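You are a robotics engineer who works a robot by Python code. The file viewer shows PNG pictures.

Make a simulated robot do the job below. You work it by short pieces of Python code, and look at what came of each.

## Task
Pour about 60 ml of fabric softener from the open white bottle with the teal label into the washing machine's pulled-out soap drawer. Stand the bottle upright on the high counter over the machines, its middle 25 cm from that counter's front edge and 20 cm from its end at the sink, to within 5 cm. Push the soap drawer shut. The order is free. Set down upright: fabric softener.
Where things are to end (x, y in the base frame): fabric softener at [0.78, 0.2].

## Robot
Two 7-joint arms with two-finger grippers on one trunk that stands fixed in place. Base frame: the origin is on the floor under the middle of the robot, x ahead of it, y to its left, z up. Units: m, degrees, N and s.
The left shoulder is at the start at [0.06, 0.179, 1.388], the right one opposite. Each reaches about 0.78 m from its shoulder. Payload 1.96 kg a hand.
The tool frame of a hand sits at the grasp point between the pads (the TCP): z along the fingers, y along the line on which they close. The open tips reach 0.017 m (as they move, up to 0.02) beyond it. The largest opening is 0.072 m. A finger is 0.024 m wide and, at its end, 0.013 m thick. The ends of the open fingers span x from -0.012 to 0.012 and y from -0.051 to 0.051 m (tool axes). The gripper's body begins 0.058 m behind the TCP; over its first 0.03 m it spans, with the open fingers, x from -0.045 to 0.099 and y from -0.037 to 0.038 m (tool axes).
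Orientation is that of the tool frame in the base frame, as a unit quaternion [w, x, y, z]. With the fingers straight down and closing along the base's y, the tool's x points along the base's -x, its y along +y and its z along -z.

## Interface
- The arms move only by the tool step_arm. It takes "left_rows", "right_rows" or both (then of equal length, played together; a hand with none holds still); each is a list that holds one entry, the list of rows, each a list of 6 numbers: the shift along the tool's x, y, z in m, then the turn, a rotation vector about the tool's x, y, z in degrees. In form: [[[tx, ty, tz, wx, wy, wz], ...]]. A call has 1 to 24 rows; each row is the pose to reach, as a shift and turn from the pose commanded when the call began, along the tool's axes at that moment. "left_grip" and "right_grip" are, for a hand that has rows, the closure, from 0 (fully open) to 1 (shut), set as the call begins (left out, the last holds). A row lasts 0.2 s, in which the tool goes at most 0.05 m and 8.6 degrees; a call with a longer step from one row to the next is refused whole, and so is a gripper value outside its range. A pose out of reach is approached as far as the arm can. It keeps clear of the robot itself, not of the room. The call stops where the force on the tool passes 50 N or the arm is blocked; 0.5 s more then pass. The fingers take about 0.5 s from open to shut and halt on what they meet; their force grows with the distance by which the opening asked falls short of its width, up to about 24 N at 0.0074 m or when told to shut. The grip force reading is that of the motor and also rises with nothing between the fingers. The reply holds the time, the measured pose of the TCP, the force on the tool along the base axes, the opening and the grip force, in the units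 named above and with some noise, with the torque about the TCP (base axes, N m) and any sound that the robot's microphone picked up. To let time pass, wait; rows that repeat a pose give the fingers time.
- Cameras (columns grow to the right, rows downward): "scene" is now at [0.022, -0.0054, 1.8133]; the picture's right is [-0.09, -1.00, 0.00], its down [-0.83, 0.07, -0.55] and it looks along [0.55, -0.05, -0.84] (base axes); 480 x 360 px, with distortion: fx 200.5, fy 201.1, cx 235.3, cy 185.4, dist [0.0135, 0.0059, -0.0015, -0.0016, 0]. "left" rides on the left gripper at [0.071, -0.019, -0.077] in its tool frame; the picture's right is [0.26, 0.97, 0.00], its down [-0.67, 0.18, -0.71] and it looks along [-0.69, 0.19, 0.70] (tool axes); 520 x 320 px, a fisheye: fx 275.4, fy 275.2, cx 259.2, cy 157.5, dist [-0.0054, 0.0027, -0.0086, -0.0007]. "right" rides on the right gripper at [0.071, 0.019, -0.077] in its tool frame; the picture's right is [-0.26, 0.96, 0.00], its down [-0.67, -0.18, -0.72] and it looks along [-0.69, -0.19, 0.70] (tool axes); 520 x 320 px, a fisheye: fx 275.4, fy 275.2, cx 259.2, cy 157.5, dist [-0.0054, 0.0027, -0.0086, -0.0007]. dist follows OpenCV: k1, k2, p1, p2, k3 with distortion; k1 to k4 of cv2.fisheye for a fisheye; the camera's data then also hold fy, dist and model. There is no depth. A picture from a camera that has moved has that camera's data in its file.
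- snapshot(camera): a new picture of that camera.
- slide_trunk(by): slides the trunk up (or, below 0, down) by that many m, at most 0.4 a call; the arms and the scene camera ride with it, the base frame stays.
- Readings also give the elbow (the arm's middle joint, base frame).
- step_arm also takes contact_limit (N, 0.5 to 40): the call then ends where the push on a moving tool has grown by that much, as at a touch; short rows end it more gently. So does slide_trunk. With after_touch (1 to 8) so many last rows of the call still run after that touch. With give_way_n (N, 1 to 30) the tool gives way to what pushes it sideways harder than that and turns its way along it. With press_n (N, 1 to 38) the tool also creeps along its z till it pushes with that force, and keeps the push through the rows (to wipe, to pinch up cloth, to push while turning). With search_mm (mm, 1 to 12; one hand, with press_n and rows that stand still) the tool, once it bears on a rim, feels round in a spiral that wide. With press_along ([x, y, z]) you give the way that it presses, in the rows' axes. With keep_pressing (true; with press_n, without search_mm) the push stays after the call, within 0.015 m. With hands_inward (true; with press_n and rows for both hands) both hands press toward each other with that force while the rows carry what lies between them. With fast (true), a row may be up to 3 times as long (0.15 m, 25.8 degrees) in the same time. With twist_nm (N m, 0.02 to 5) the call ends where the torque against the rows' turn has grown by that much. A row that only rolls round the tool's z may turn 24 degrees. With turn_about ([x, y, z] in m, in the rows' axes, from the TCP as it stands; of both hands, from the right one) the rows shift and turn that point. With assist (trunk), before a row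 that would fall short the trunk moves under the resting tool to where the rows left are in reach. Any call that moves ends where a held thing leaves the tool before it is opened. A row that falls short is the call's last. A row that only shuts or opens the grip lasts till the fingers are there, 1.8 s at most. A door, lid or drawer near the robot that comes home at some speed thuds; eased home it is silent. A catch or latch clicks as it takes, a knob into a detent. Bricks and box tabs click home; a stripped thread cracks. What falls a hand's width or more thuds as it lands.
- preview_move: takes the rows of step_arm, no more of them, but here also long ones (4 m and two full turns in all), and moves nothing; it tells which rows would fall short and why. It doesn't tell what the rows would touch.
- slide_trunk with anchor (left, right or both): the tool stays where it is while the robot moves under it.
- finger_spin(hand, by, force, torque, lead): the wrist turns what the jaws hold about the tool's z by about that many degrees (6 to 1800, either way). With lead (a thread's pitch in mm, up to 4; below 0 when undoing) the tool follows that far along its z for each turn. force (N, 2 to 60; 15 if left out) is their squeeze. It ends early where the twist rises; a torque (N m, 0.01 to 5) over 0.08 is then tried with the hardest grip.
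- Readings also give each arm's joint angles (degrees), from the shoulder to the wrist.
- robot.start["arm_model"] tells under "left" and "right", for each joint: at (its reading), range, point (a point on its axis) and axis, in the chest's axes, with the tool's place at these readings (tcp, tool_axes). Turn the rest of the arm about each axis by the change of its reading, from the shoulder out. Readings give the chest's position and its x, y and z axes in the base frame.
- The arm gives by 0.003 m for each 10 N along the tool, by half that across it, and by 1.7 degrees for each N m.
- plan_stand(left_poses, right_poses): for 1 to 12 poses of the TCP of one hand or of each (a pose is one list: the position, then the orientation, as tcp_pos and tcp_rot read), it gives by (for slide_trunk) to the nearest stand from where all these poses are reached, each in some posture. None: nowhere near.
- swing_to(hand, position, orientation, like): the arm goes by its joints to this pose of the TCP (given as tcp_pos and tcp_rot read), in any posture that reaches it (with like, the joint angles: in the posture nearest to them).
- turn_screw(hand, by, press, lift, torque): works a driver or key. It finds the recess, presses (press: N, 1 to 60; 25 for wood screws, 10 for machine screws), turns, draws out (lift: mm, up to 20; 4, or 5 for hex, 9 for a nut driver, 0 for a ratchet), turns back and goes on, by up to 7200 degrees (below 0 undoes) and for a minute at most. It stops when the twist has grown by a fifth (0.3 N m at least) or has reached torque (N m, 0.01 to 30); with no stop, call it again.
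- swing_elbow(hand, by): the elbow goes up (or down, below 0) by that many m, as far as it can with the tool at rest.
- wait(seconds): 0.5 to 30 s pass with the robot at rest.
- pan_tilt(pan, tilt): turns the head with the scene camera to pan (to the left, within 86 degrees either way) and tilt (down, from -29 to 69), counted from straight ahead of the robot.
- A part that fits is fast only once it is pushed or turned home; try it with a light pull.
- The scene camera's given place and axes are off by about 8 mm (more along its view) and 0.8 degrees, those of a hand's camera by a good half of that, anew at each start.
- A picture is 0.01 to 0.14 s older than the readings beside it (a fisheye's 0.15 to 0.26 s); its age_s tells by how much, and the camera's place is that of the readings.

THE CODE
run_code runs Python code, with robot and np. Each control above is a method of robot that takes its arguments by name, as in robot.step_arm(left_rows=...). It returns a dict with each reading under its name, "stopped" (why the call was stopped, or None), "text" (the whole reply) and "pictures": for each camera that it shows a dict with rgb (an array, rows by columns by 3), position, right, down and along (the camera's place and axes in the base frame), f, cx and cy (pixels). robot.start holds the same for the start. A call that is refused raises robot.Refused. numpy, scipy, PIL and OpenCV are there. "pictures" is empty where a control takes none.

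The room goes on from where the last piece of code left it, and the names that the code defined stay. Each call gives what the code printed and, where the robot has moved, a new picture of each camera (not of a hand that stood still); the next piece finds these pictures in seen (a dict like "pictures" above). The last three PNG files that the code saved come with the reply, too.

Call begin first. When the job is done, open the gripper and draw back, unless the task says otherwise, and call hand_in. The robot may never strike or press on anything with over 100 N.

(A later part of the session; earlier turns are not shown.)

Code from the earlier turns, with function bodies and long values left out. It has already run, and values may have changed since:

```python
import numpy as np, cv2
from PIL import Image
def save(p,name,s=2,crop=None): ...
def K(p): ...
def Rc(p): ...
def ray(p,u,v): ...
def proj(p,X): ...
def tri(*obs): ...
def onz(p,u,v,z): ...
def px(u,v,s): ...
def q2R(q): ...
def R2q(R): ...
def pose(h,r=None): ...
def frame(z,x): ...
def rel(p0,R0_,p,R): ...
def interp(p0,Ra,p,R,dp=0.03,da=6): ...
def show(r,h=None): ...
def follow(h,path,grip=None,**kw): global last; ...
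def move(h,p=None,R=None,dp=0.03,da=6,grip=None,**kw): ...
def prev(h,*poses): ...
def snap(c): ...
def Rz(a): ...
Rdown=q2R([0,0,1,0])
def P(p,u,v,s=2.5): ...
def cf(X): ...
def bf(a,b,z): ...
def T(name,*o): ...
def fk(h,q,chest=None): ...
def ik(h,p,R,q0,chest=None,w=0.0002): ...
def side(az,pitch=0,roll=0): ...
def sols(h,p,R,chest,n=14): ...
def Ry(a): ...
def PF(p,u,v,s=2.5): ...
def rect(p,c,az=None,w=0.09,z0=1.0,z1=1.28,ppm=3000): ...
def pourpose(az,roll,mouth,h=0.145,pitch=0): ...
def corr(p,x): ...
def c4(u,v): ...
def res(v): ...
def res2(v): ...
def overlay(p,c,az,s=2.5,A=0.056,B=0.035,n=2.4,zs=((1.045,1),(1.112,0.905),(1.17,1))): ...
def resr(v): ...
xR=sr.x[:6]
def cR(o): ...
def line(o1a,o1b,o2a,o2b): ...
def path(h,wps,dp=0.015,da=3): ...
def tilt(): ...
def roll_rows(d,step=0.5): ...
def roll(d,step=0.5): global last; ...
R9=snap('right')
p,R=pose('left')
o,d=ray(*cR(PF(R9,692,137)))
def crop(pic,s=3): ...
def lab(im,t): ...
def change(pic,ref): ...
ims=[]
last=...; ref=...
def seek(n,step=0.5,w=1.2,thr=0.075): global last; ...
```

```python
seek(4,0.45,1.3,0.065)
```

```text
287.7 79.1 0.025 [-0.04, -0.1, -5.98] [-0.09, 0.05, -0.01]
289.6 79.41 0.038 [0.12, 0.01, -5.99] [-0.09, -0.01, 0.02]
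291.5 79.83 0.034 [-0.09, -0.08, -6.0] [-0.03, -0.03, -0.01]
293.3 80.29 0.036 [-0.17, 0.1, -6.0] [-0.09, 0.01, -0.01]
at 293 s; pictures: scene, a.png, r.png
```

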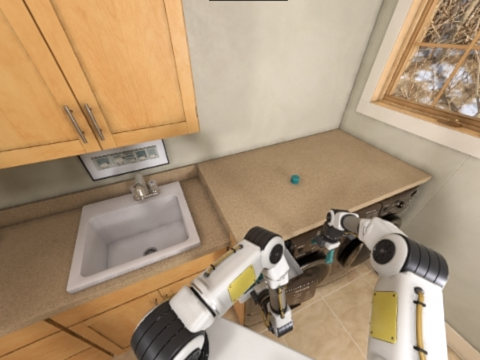

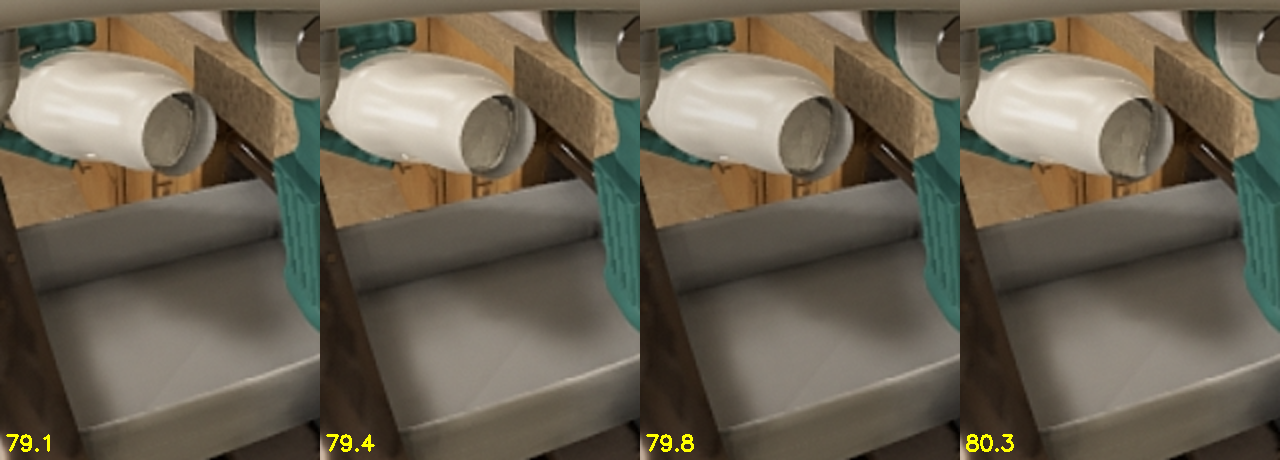

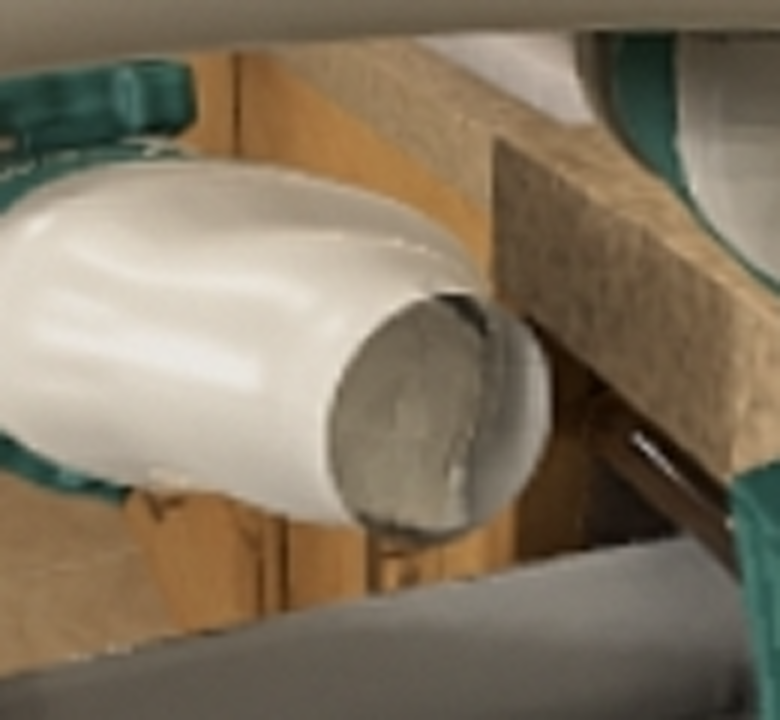

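```python
ims=[]
for i in range(3):
    last=robot.wait(seconds=3);pic=snap('right');print(last['t'],round(tilt(),2),last['left_mean force']);ims.append(lab(crop(pic,3),'%.1f'%tilt()))
Image.fromarray(np.hstack(ims)).save('a.png');save(pic['rgb'][::-1,::-1],'r.png',6,(200,60,330,220))
```

```text
296.3 80.29 [-0.12, 0.09, -5.95]
299.3 80.29 [0.01, -0.03, -6.08]
302.3 80.29 [0.07, -0.07, -5.98]
at 302 s; pictures: scene, a.png, r.png
```

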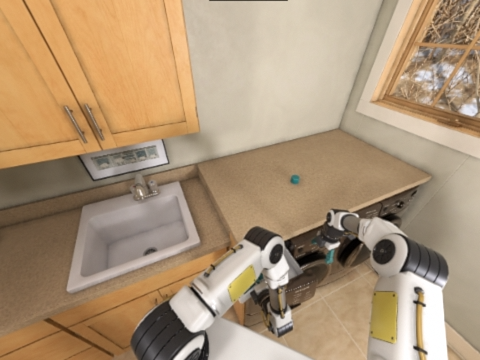

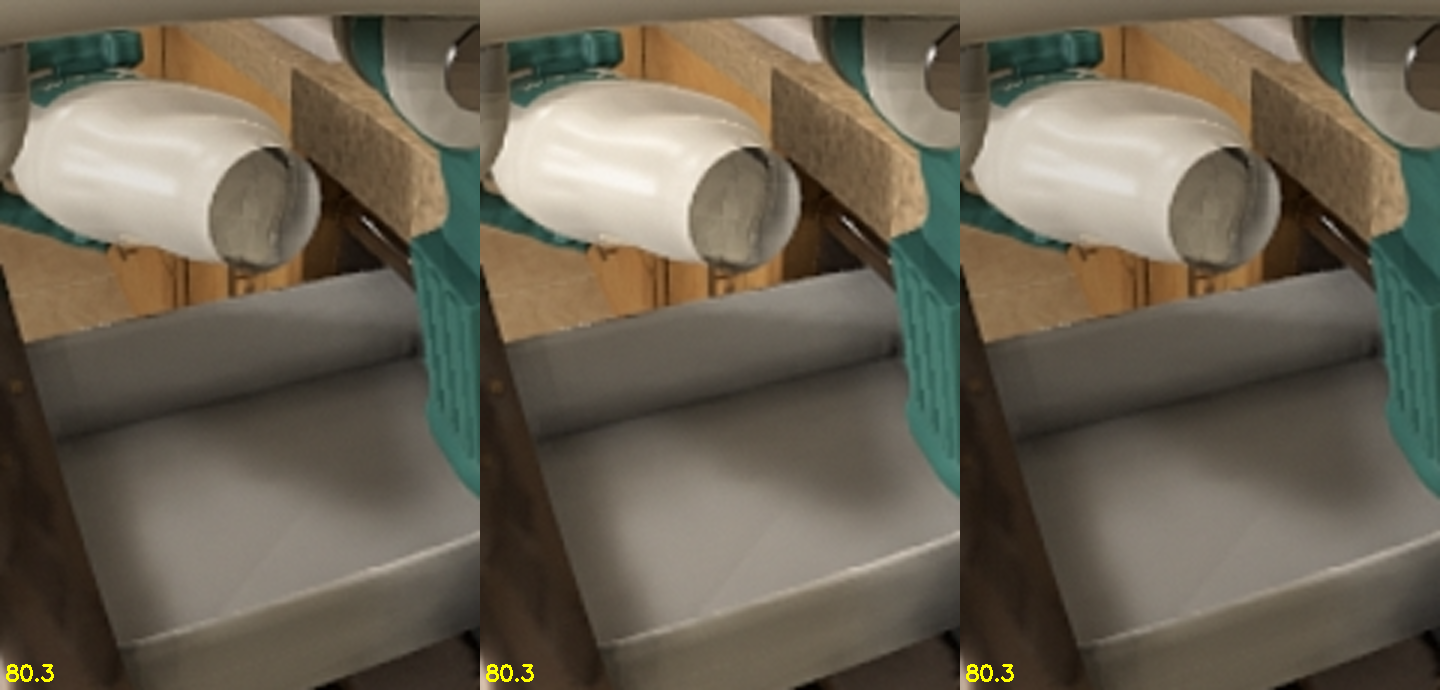

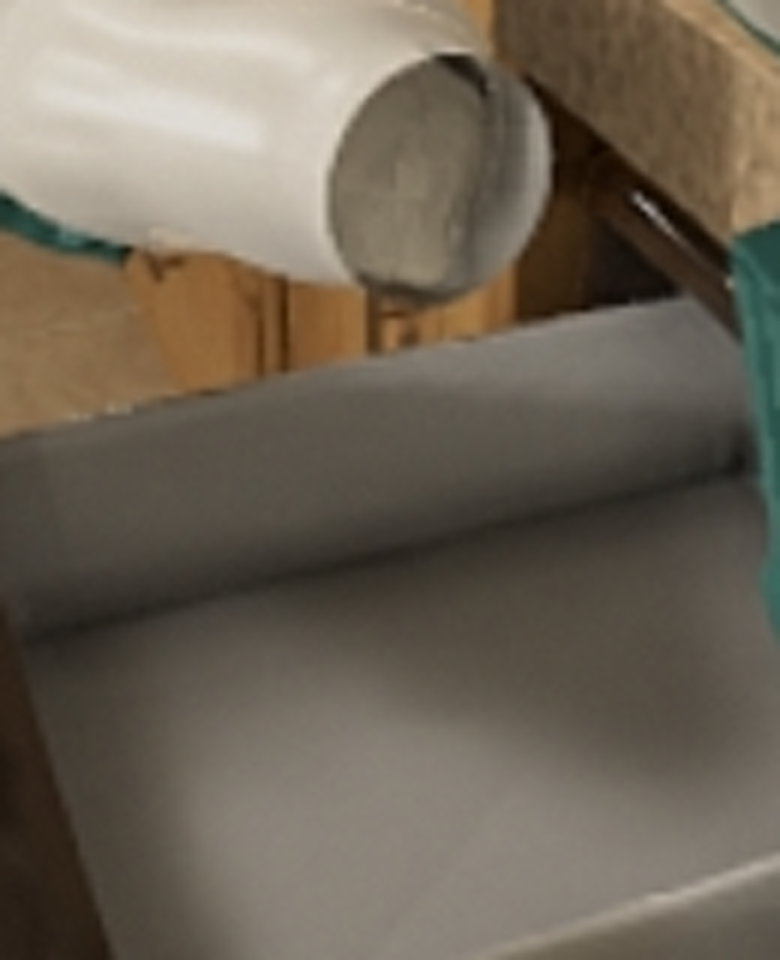

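```python
seek(3,0.4,2.0,0.06)
```

```text
305.0 80.85 0.026 [-0.1, 0.13, -5.9] [-0.05, 0.02, 0.01]
307.9 81.01 0.032 [0.1, -0.05, -5.97] [-0.04, 0.04, -0.04]
310.5 81.55 0.088 [0.12, 0.08, -5.99] [-0.1, 0.03, -0.01]
back
at 312 s; pictures: scene, a.png, r.png
```

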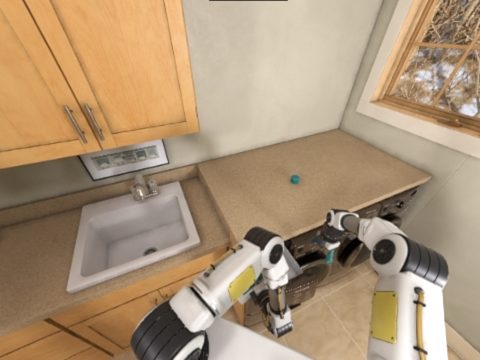

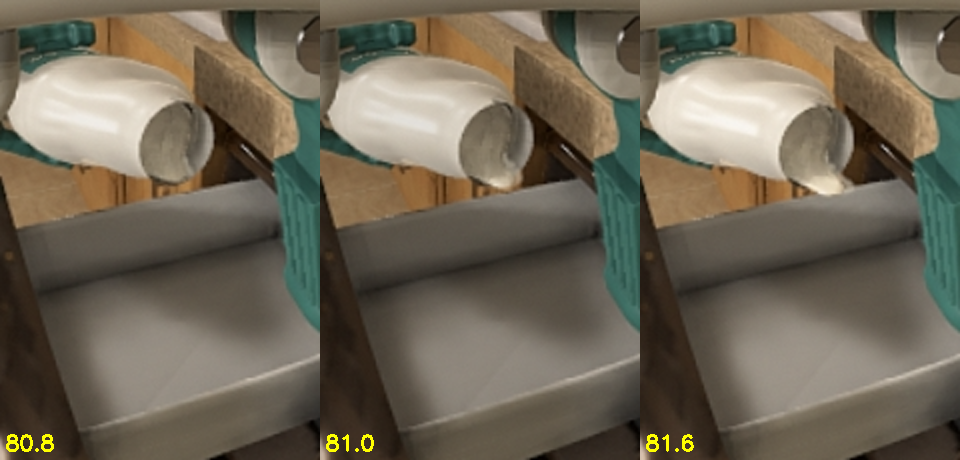

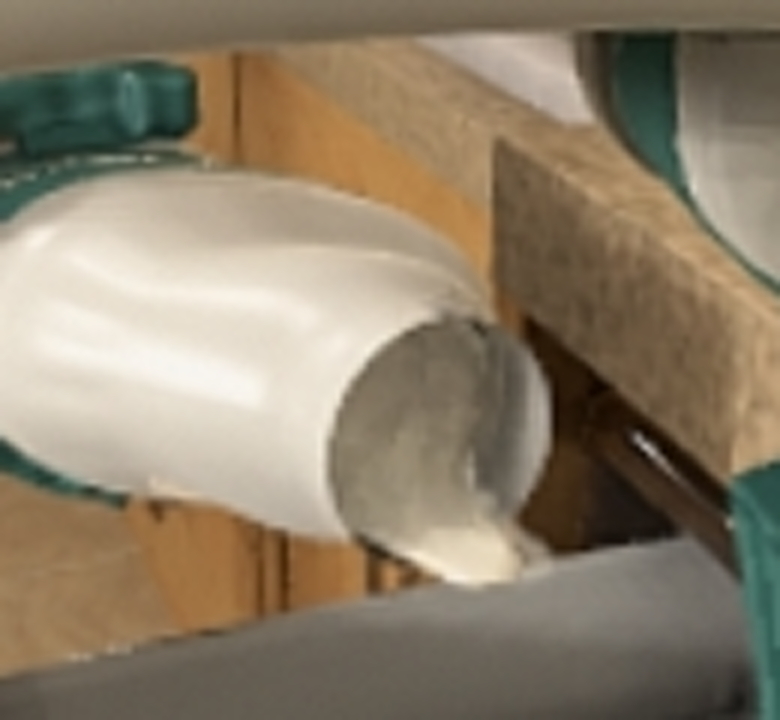

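```python
def weigh(n=1):
    global last
    w=[]
    for i in range(n):
        last=robot.wait(seconds=30);w.append(last['left_mean force'][2])
    print('weights',w,'poured g',round((np.mean(w)+5.982)/9.81*1000,1));return w
def pour(th,dur,nimg=4):
    global last
    ims=[lab(crop(snap('right'),2),'pre')]
    roll(th-0.6-tilt(),0.5);roll(th-tilt(),0.3);t0=last['t']
    for i in range(nimg):
        last=robot.wait(seconds=dur/nimg);pic=snap('right');print(round(last['t']-t0,1),round(tilt(),2),last['left_mean force'][2]);ims.append(lab(crop(pic,2),'%.1f'%tilt()))
    roll(-4,1.0);last=robot.wait(seconds=1);ims.append(lab(crop(snap('right'),2),'post'))
    Image.fromarray(np.hstack(ims)).save('a.png');save(pic['rgb'][::-1,::-1],'r.png',5,(190,60,340,240))
pour(82.2,3,3);weigh()
```

```text
1.1 82.32 -6.2
2.2 82.32 -6.05
3.4 82.32 -6.04
weights [-5.94] poured g 4.3
at 351 s; pictures: scene, a.png, r.png
```

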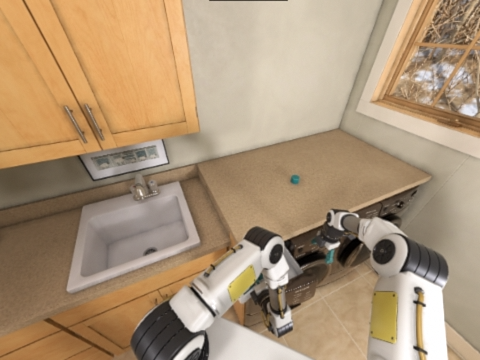

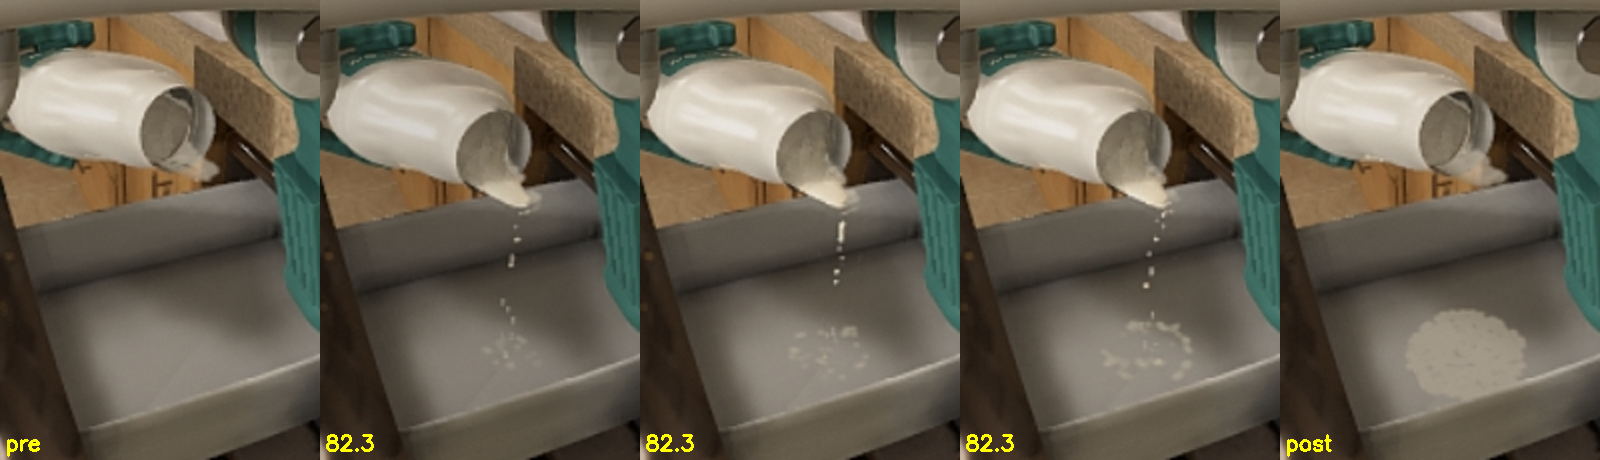

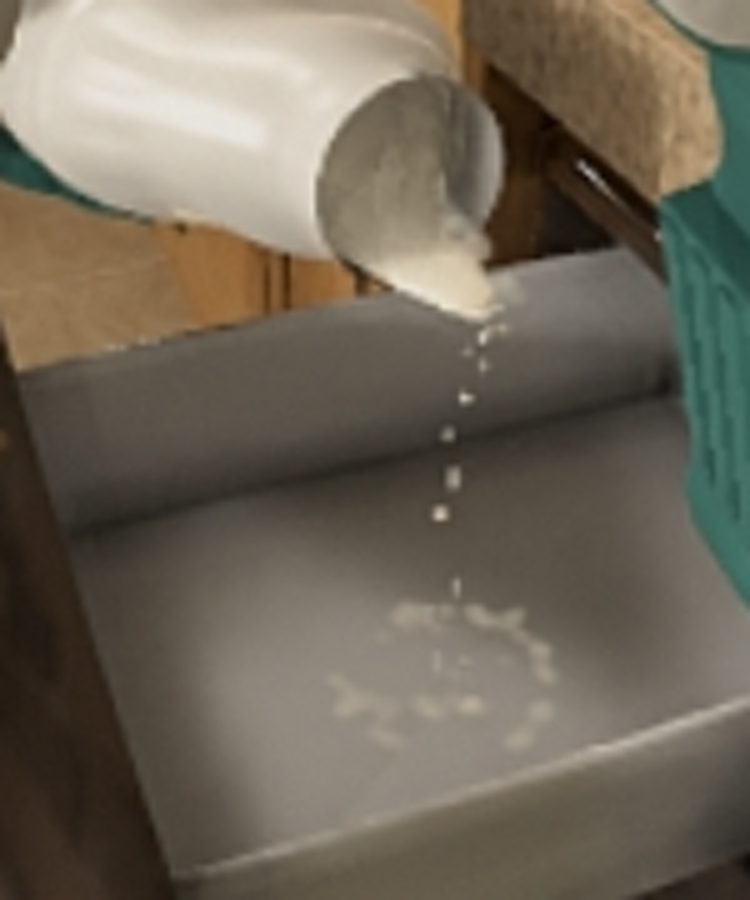

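```python
pour(83.2,5,3);weigh()
```

```text
1.8 83.12 -5.86
3.6 83.12 -5.79
5.5 83.12 -5.8
weights [-5.56] poured g 43.0
at 392 s; pictures: scene, a.png, r.png
```

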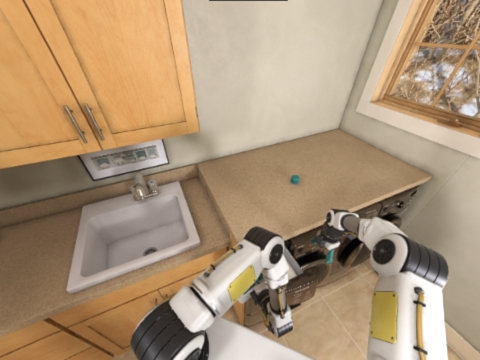

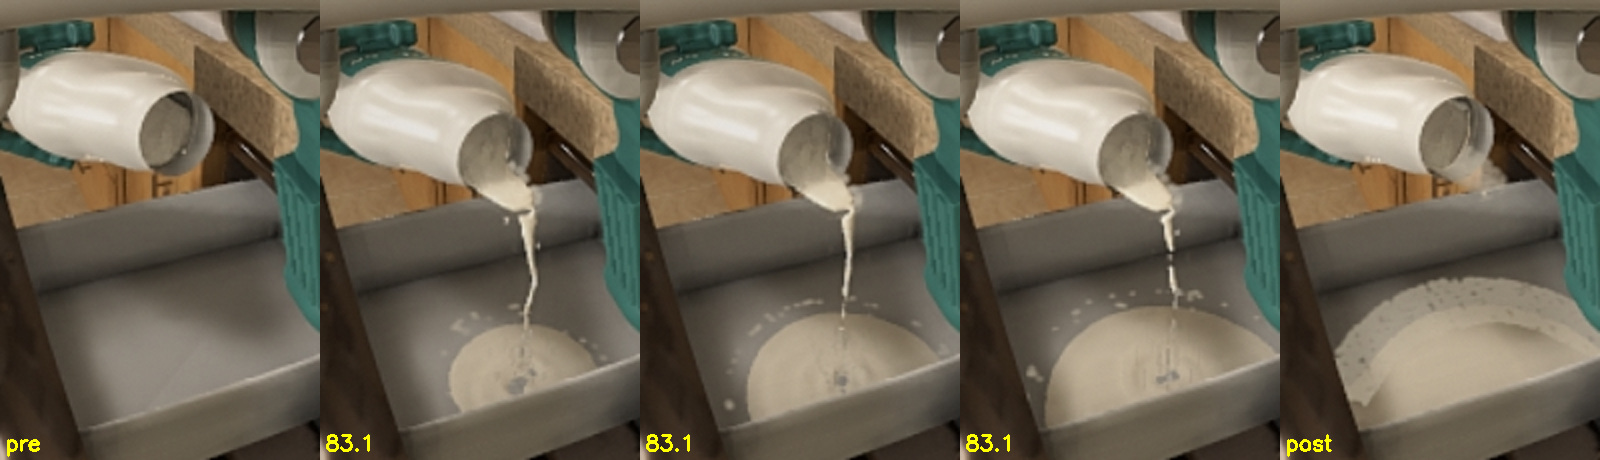

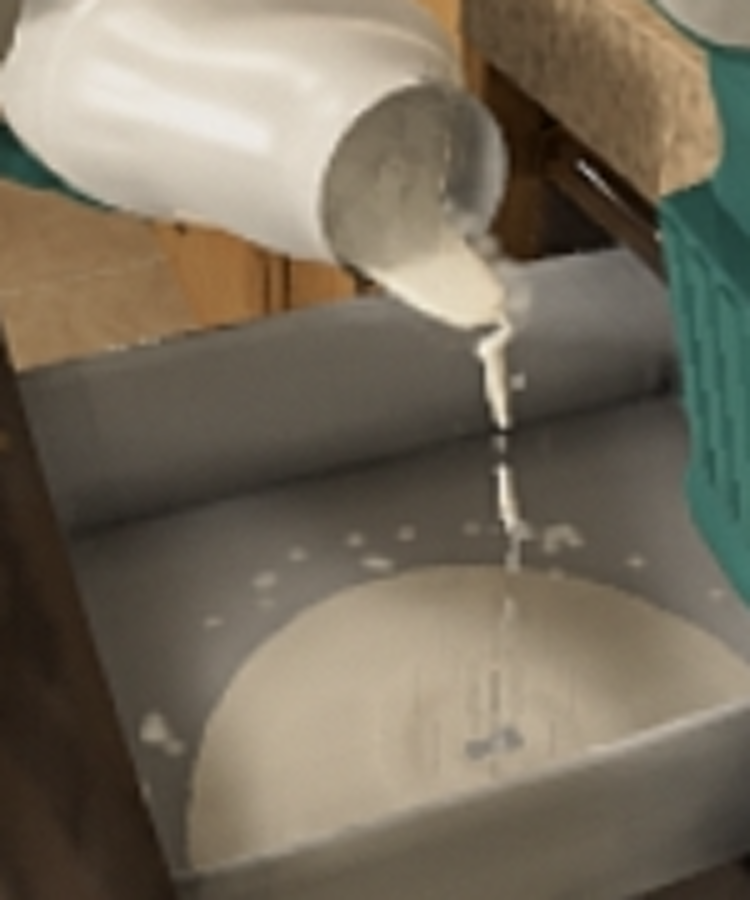

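```python
w2=weigh(3);print(tilt());save(snap('right')['rgb'][::-1,::-1],'r.png',2.5)
```

```text
weights [-5.63, -5.58, -5.58] poured g 39.3
79.79740419292068
at 482 s; pictures: scene, r.png
```

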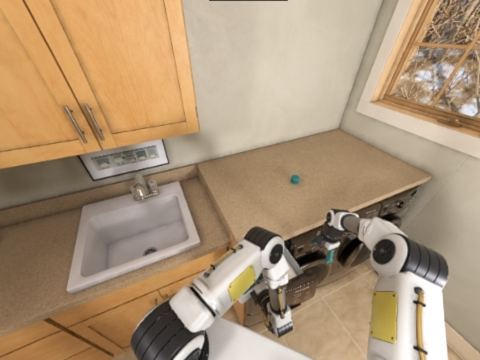

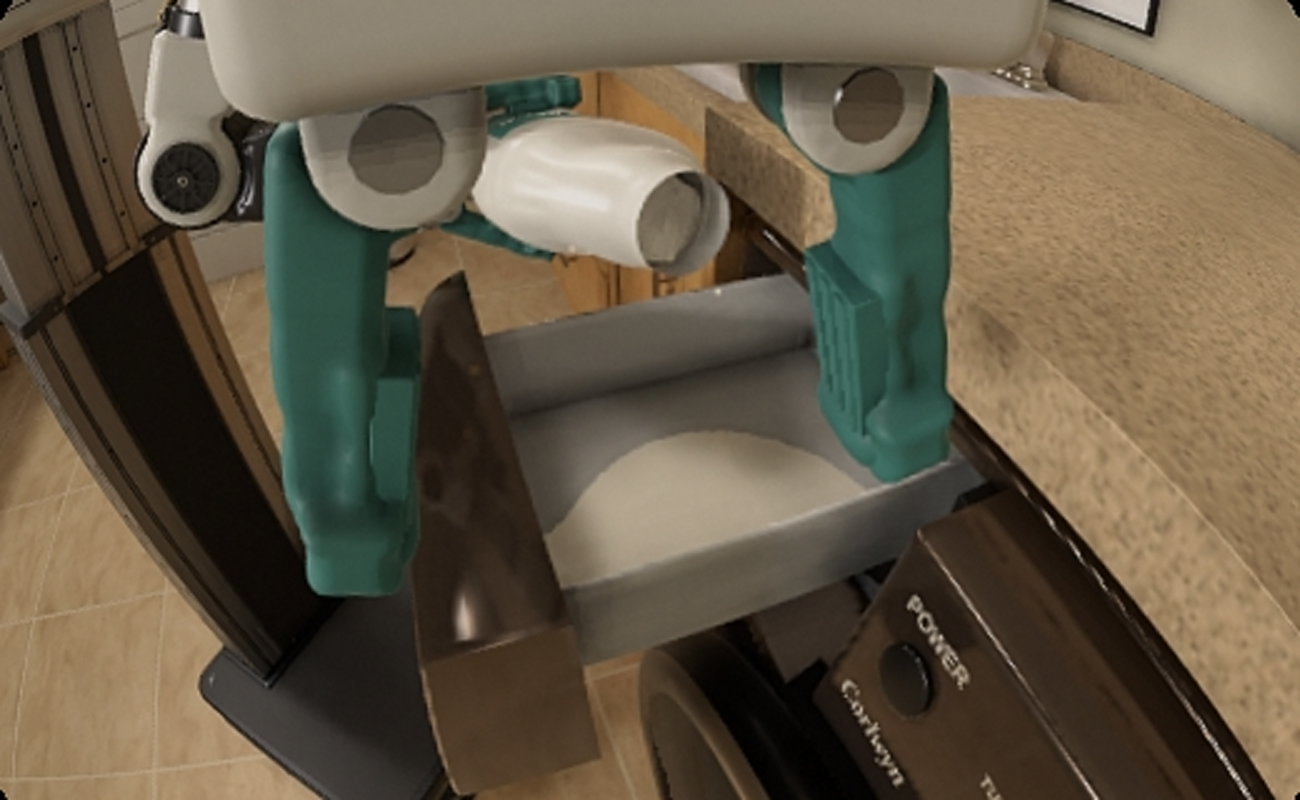

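```python
pour(83.4,3.3,3);w3=weigh(3)
```

```text
1.2 83.07 -5.63
2.4 83.07 -5.55
3.7 83.07 -5.65
weights [-5.45, -5.44, -5.43] poured g 55.2
at 580 s; pictures: scene, a.png, r.png
```

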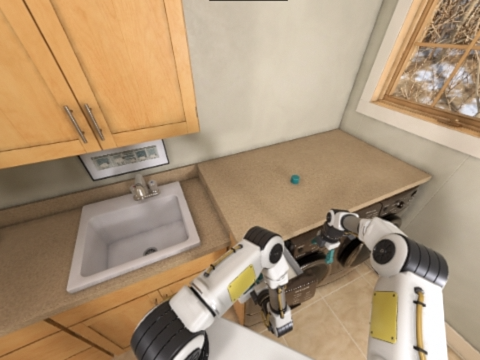

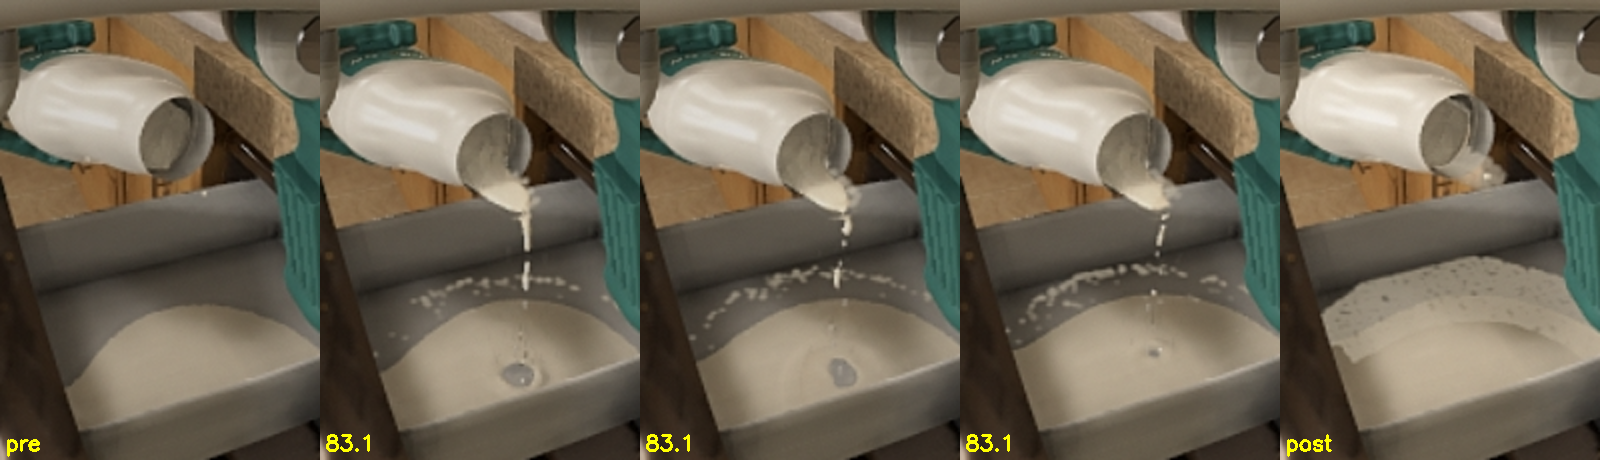

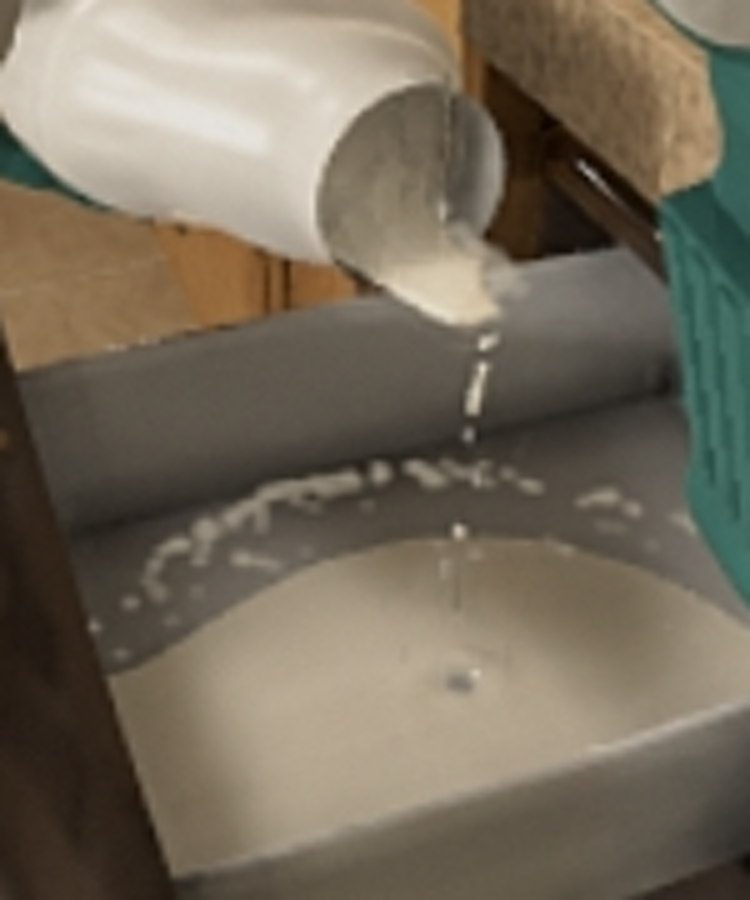

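```python
pour(83.3,1.6,2);w4=weigh(3)
```

```text
0.9 83.22 -5.17
1.9 83.22 -5.24
weights [-5.43, -5.43, -5.46] poured g 55.2
at 677 s; pictures: scene, a.png, r.png
```

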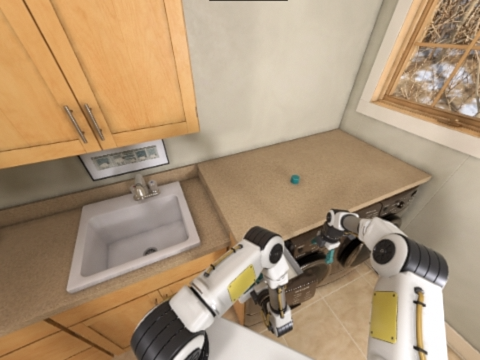

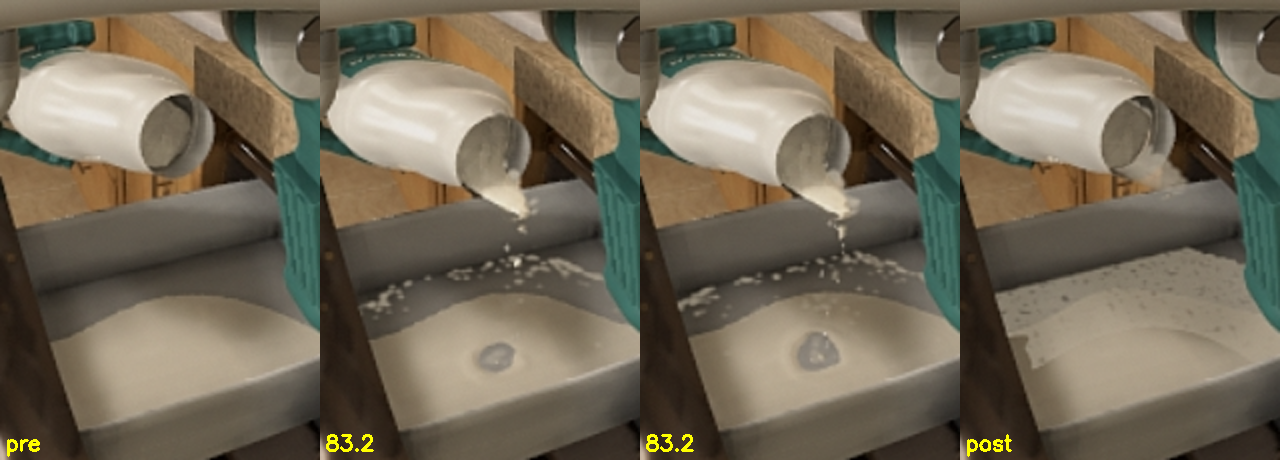

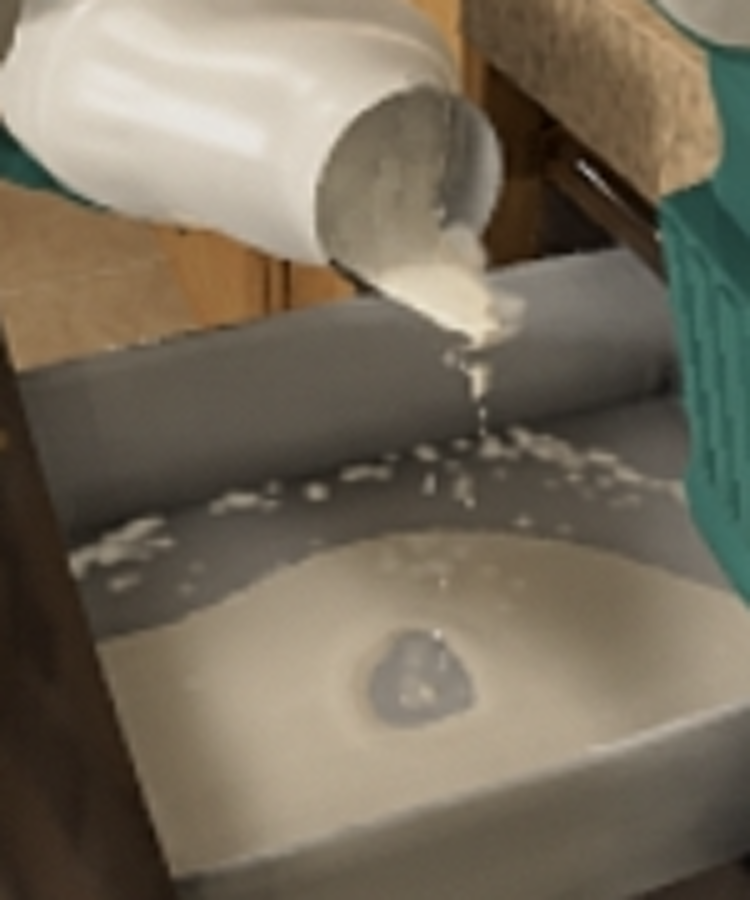

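```python
w5=weigh(4);print((np.mean(w4+w5)+5.98)/9.81*1000);save(snap('right')['rgb'][::-1,::-1],'r.png',2.5);print(tilt())
```

```text
weights [-5.4, -5.46, -5.46, -5.43] poured g 55.5
55.19149555846807
79.46959028792536
at 797 s; pictures: scene, r.png
```

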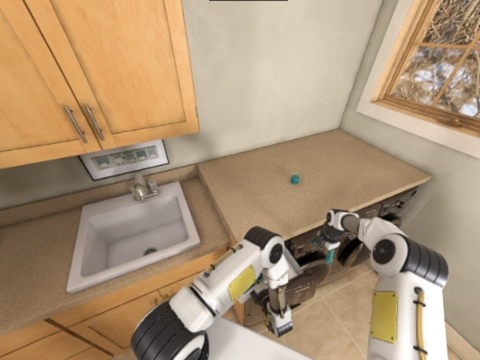

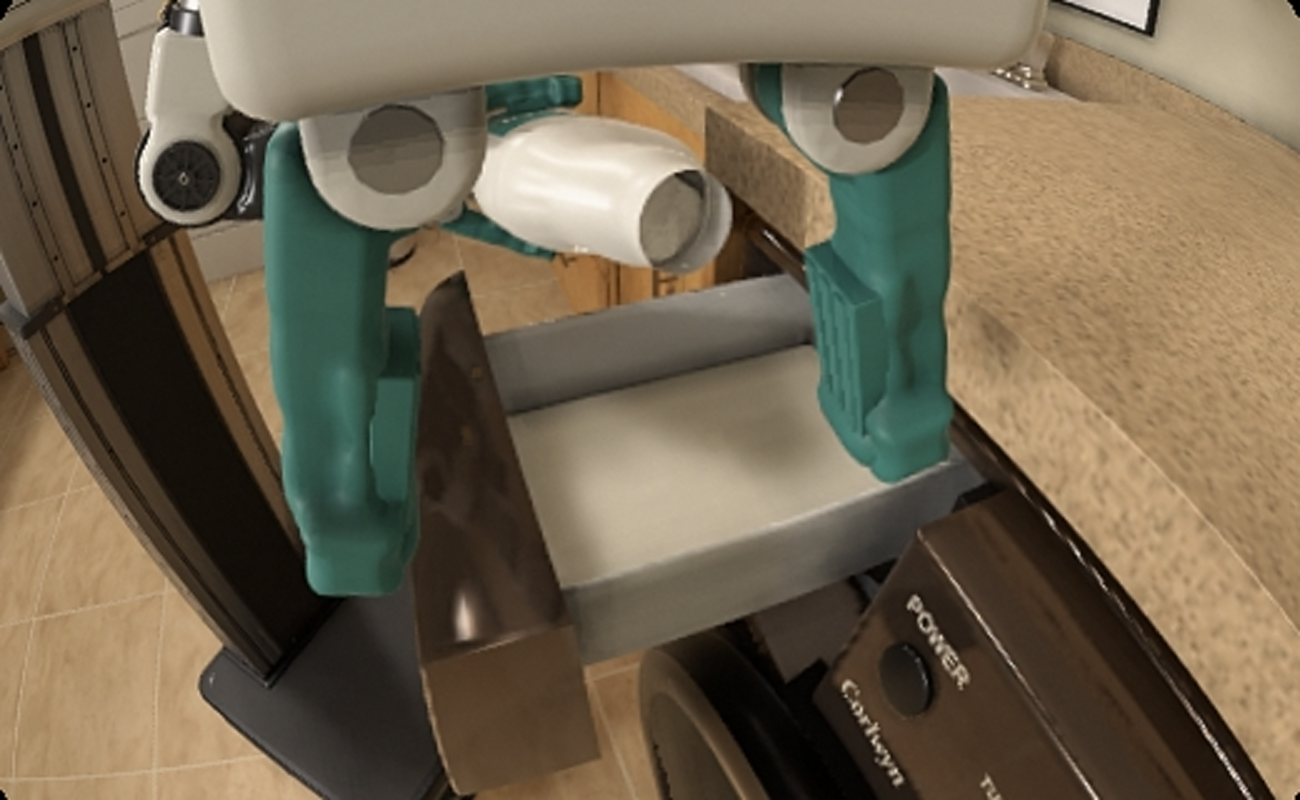

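```python
pour(83.45,2.0,2);w6=weigh(4)
```

```text
1.1 83.24 -5.39
2.3 83.24 -5.24
weights [-5.38, -5.41, -5.37, -5.37] poured g 61.1
at 924 s; pictures: scene, a.png, r.png
```

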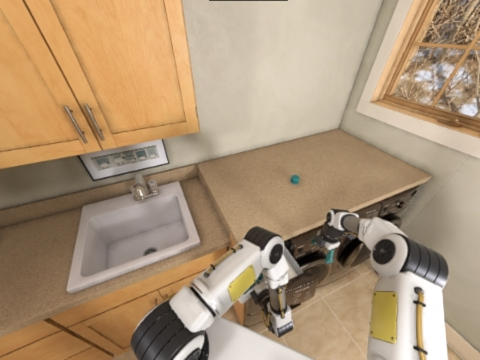

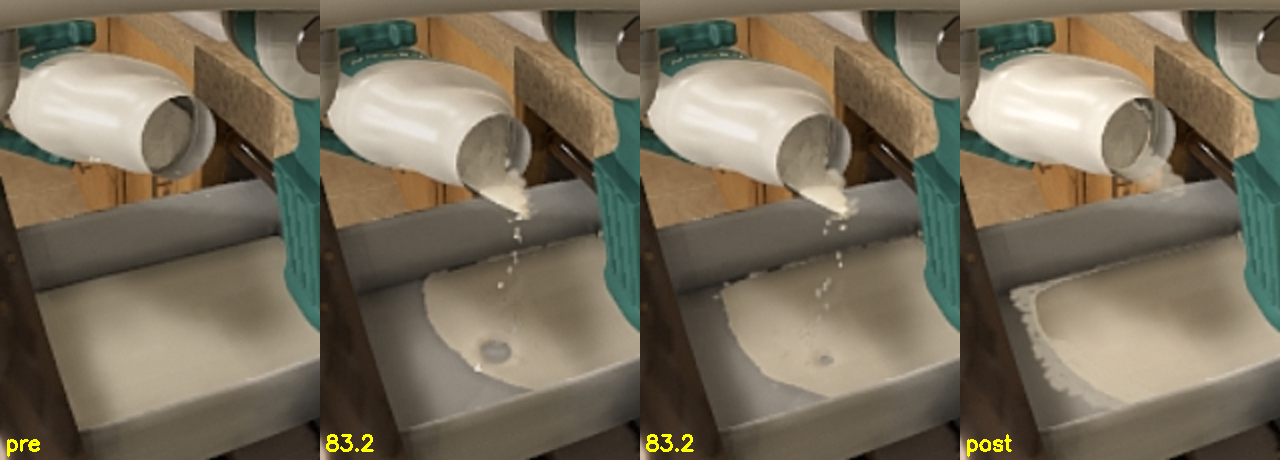

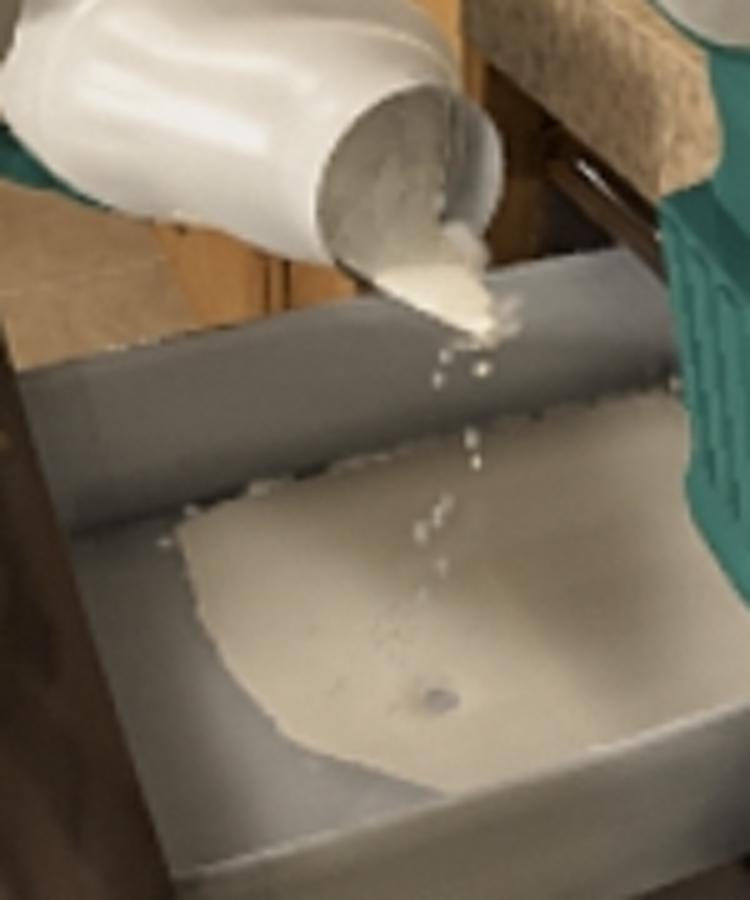

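```python
roll(-24,1.0);last=robot.wait(seconds=2);print(tilt())
r=follow('left',path('left',[(bf(-0.01,-0.11,1.06),side(44,15,42))],dp=0.01,da=2));show(r,'left')
R10=snap('right');save(R10['rgb'][::-1,::-1],'r.png',2.5)
r=follow('left',path('left',[(bf(-0.05,-0.10,1.14),side(36,12,17)),(bf(-0.05,0.0,1.20),side(28,4,3)),(bf(0.02,0.10,1.21),side(22))],dp=0.012,da=2.5));show(r,'left')
```

```text
56.54869810403388
left pos [0.3759, 0.0979, 1.0588] rot [-0.417, 0.791, 0.016, 0.447] F [-0.6, 0.2, -6.2] T [-0.09, -0.13, -0.01] gap 0.0697 23.2 
   j [-15.4, 72.8, 27.7, 118.3, 70.5, -103.2, 137.4] elb [0.3116, 0.0926, 1.3915]
t 932.7 stopped None chest [0.0033, -0.0021, 1.3387]
left pos [0.5436, 0.229, 1.21] rot [-0.135, 0.697, 0.134, 0.691] F [-0.5, 0.8, -5.5] T [0.02, 0.01, -0.01] gap 0.0697 23.4 
   j [15.7, 45.2, 19.4, 125.5, 19.9, -84.0, 163.3] elb [0.2709, 0.2271, 1.5069]
t 940.0 stopped None chest [0.0044, 0.001, 1.3377]
at 940 s; pictures: scene, left, r.png
```

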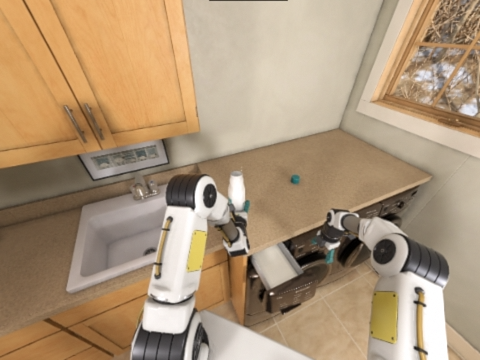

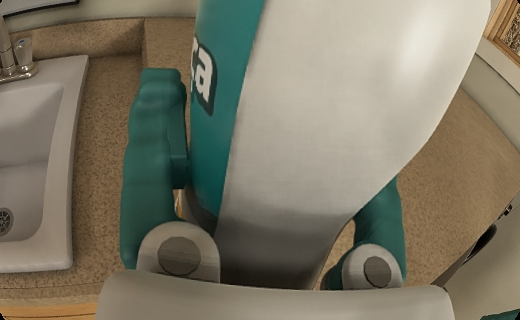

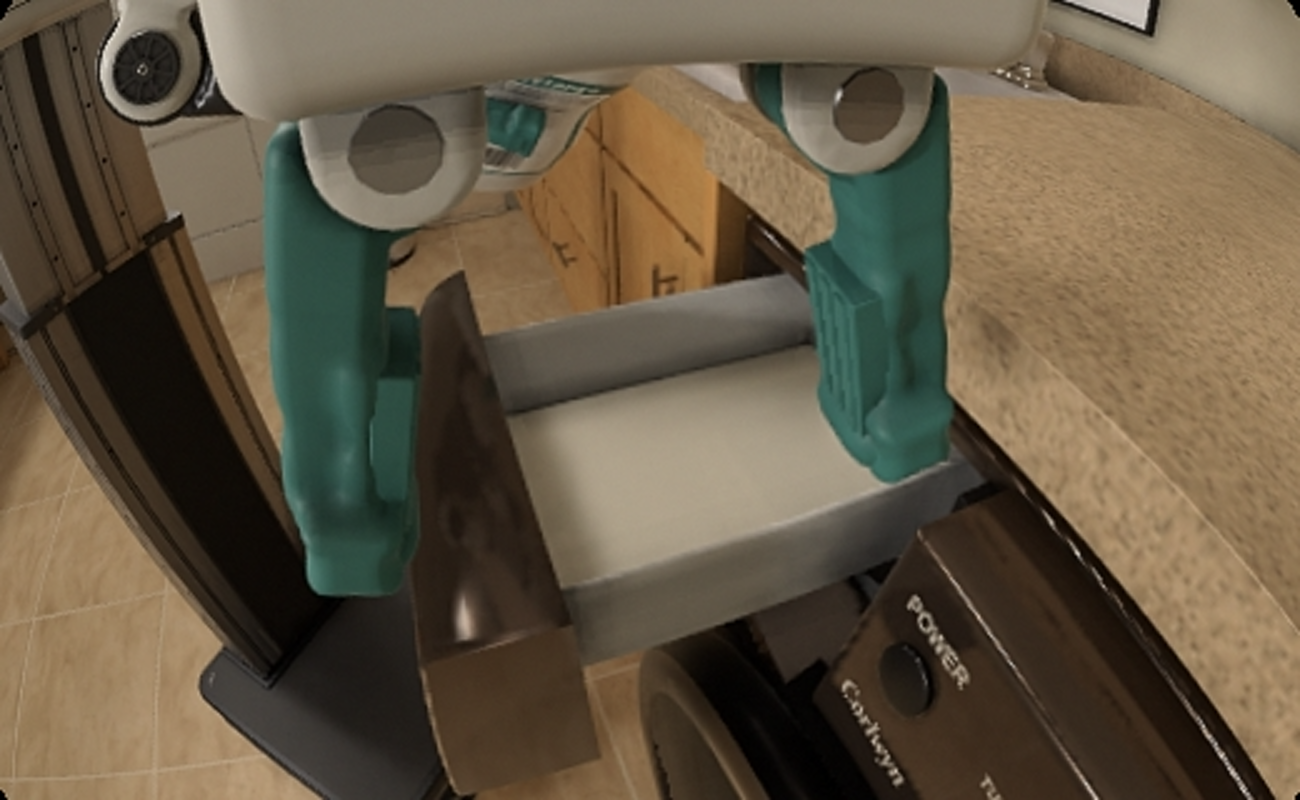

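```python
tp=[0.62,-0.13,1.20];tR=Rz(80)*Ry(-32)*Rdown
prev('right',([0.57,-0.14,1.12],Rz(110)*Ry(-20)*Rdown),(tp,tR))
r=follow('right',path('right',[([0.57,-0.14,1.12],Rz(110)*Ry(-20)*Rdown),(tp,tR)],dp=0.025,da=5));show(r,'right')
r=move('left',[0.60,0.22,1.245],side(22),dp=0.012);show(r,'left')
last=robot.slide_trunk(by=-0.08);show(last)
TG=np.array([0.78,0.205,0]);print(cf(TG))
AZ2=20;d2=np.array([np.cos(np.radians(AZ2)),np.sin(np.radians(AZ2)),0])
prev('left',(TG+0.012*d2+[0,0,1.16],side(AZ2)),(TG+0.012*d2+[0,0,1.11],side(AZ2,-3)))
```

```text
right hand would fall short: row 1, 2 (row 1: joint 6 at its end (1 is at the shoulder); short by 0.036 m and 18.0 degrees; another posture of the arm reaches the last pose; with assist the robot looks for a place from which the rows are in reach)
right pos [0.5652, -0.1363, 1.0833] rot [-0.042, 0.877, -0.473, -0.064] F [0.3, -0.4, -0.4] T [0.03, -0.03, 0.01] gap 0.072 0.0 
   j [5.0, 60.8, 11.2, 69.0, -2.4, 54.6, -121.0] elb [0.3106, -0.1956, 1.4403]
t 940.9 stopped None chest [0.0041, 0.0013, 1.3382]
left pos [0.5995, 0.219, 1.2446] rot [-0.131, 0.694, 0.135, 0.695] F [0.4, -0.2, -5.3] T [0.0, 0.01, 0.0] gap 0.0697 23.3 
   j [14.9, 43.8, 21.4, 114.9, 22.7, -74.0, 157.9] elb [0.2661, 0.219, 1.5111]
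t 943.0 stopped None chest [0.0044, 0.0006, 1.3382]
left pos [0.5988, 0.2179, 1.1655] rot [-0.131, 0.694, 0.135, 0.695] F [-0.4, -1.2, -4.9] T [0.01, 0.0, 0.0] gap 0.0697 22.8 
   j [14.4, 43.9, 21.0, 114.8, 22.9, -74.1, 158.1] elb [0.2674, 0.218, 1.4312]
right pos [0.5662, -0.1378, 1.0035] rot [-0.042, 0.877, -0.474, -0.064] F [-0.7, -0.4, 0.0] T [0.02, 0.02, 0.01] gap 0.072 0.0 
   j [4.1, 60.8, 9.7, 68.9, -0.8, 54.5, -121.6] elb [0.3125, -0.1902, 1.3634]
t 944.6 stopped None chest [0.0035, 0.0005, 1.2602]
[0.2059 0.2475 0.    ]
every row is in reach
at 945 s; pictures: scene, right, left
```

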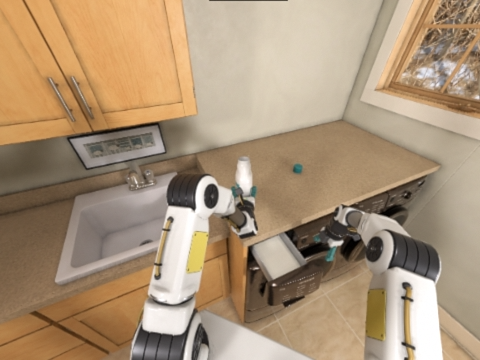

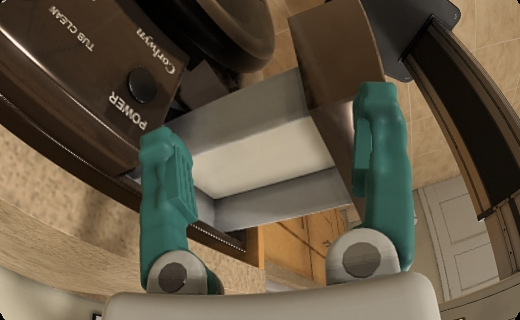

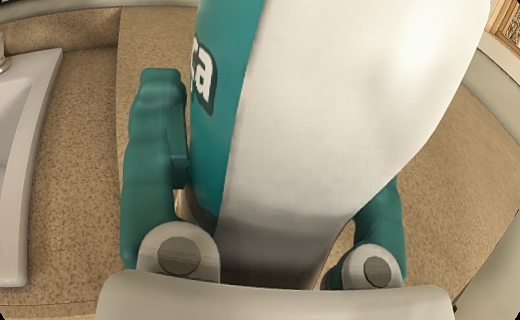

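```python
tp=np.array([0.62,-0.15,1.14]);tR=Rz(78)*Ry(-33)*Rdown
q,e,ea=ik('right',tp,tR,[35,55,45,75,5,40,-85]);print(q,e,ea,cf(tp))
q0=np.array(last['right_joint angles'])
for s_ in np.linspace(0,1,7):
    p,R,J=fk('right',q0+(q-q0)*s_);print(cf(p),cf(p+R.apply([0.1,0,-0.07])),cf(J[5]))
```

```text
[ 30.6263  56.0711  40.6535  69.5993   0.0113  53.     -84.0987] 0.008492507973800734 5.243044622243282 [ 0.3374 -0.119   1.14  ]
[ 0.289  -0.1487  1.0075] [ 0.3953 -0.1743  1.0617] [ 0.3158 -0.1583  1.1934]
[ 0.2921 -0.1419  1.0216] [ 0.3959 -0.1853  1.0689] [ 0.3251 -0.166   1.2051]
[ 0.2969 -0.1354  1.0389] [ 0.3957 -0.1953  1.0784] [ 0.3346 -0.1744  1.2189]
[ 0.3034 -0.1298  1.0591] [ 0.3949 -0.2045  1.09  ] [ 0.344  -0.1837  1.2346]
[ 0.3113 -0.1253  1.0822] [ 0.3935 -0.2129  1.104 ] [ 0.3533 -0.194   1.2521]
[ 0.3204 -0.1224  1.1079] [ 0.3917 -0.2207  1.1203] [ 0.3622 -0.2054  1.2713]
[ 0.3303 -0.1214  1.136 ] [ 0.3895 -0.2281  1.1388] [ 0.3707 -0.2182  1.292 ]
at 945 s; pictures: none, as the robot has not moved
```

```python
qq=np.array([30,54,40,73,0,50,-84.]);tp,tR,_=fk('right',qq);print(tp,cf(tp))
last=robot.swing_to(hand='right',position=tp.tolist(),orientation=R2q(tR),like=qq.tolist());show(last,'right')
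r=move('left',TG+0.012*d2+[0,0,1.155],side(AZ2),dp=0.012);show(r,'left')
last=robot.wait(seconds=1)
R11=snap('right');save(R11['rgb'][::-1,::-1],'r.png',2.5)
Image.fromarray(rect(corr(R11,xR),pose('left')[0],az=AZ2+90,w=0.2,z0=1.0,z1=1.33,ppm=2500)).save('a.png')
```

```text
[ 0.6087 -0.1378  1.1347] [ 0.3208 -0.1181  1.1347]
right pos [0.6083, -0.1389, 1.1341] rot [0.25, -0.599, 0.75, 0.131] F [-0.2, 0.3, -0.3] T [0.04, 0.01, 0.02] gap 0.072 0.0 
   j [30.7, 52.9, 40.3, 74.0, 0.3, 49.8, -84.1] elb [0.2692, -0.2779, 1.4009]
t 945.9 stopped None chest [0.0047, 0.0, 1.2573]
left pos [0.7928, 0.2106, 1.1547] rot [-0.126, 0.696, 0.123, 0.697] F [-0.5, -0.3, -6.0] T [0.0, 0.01, 0.03] gap 0.0697 22.7 
   j [5.4, 76.4, 20.5, 47.4, 27.2, -43.6, 138.2] elb [0.3289, 0.1908, 1.2875]
t 950.0 stopped None chest [0.0048, -0.0005, 1.2569]
view az 110.0 dist 0.5015127737423428 [ 0.5651 -0.2362  1.1593]
at 951 s; pictures: scene, right, left, r.png, a.png
```

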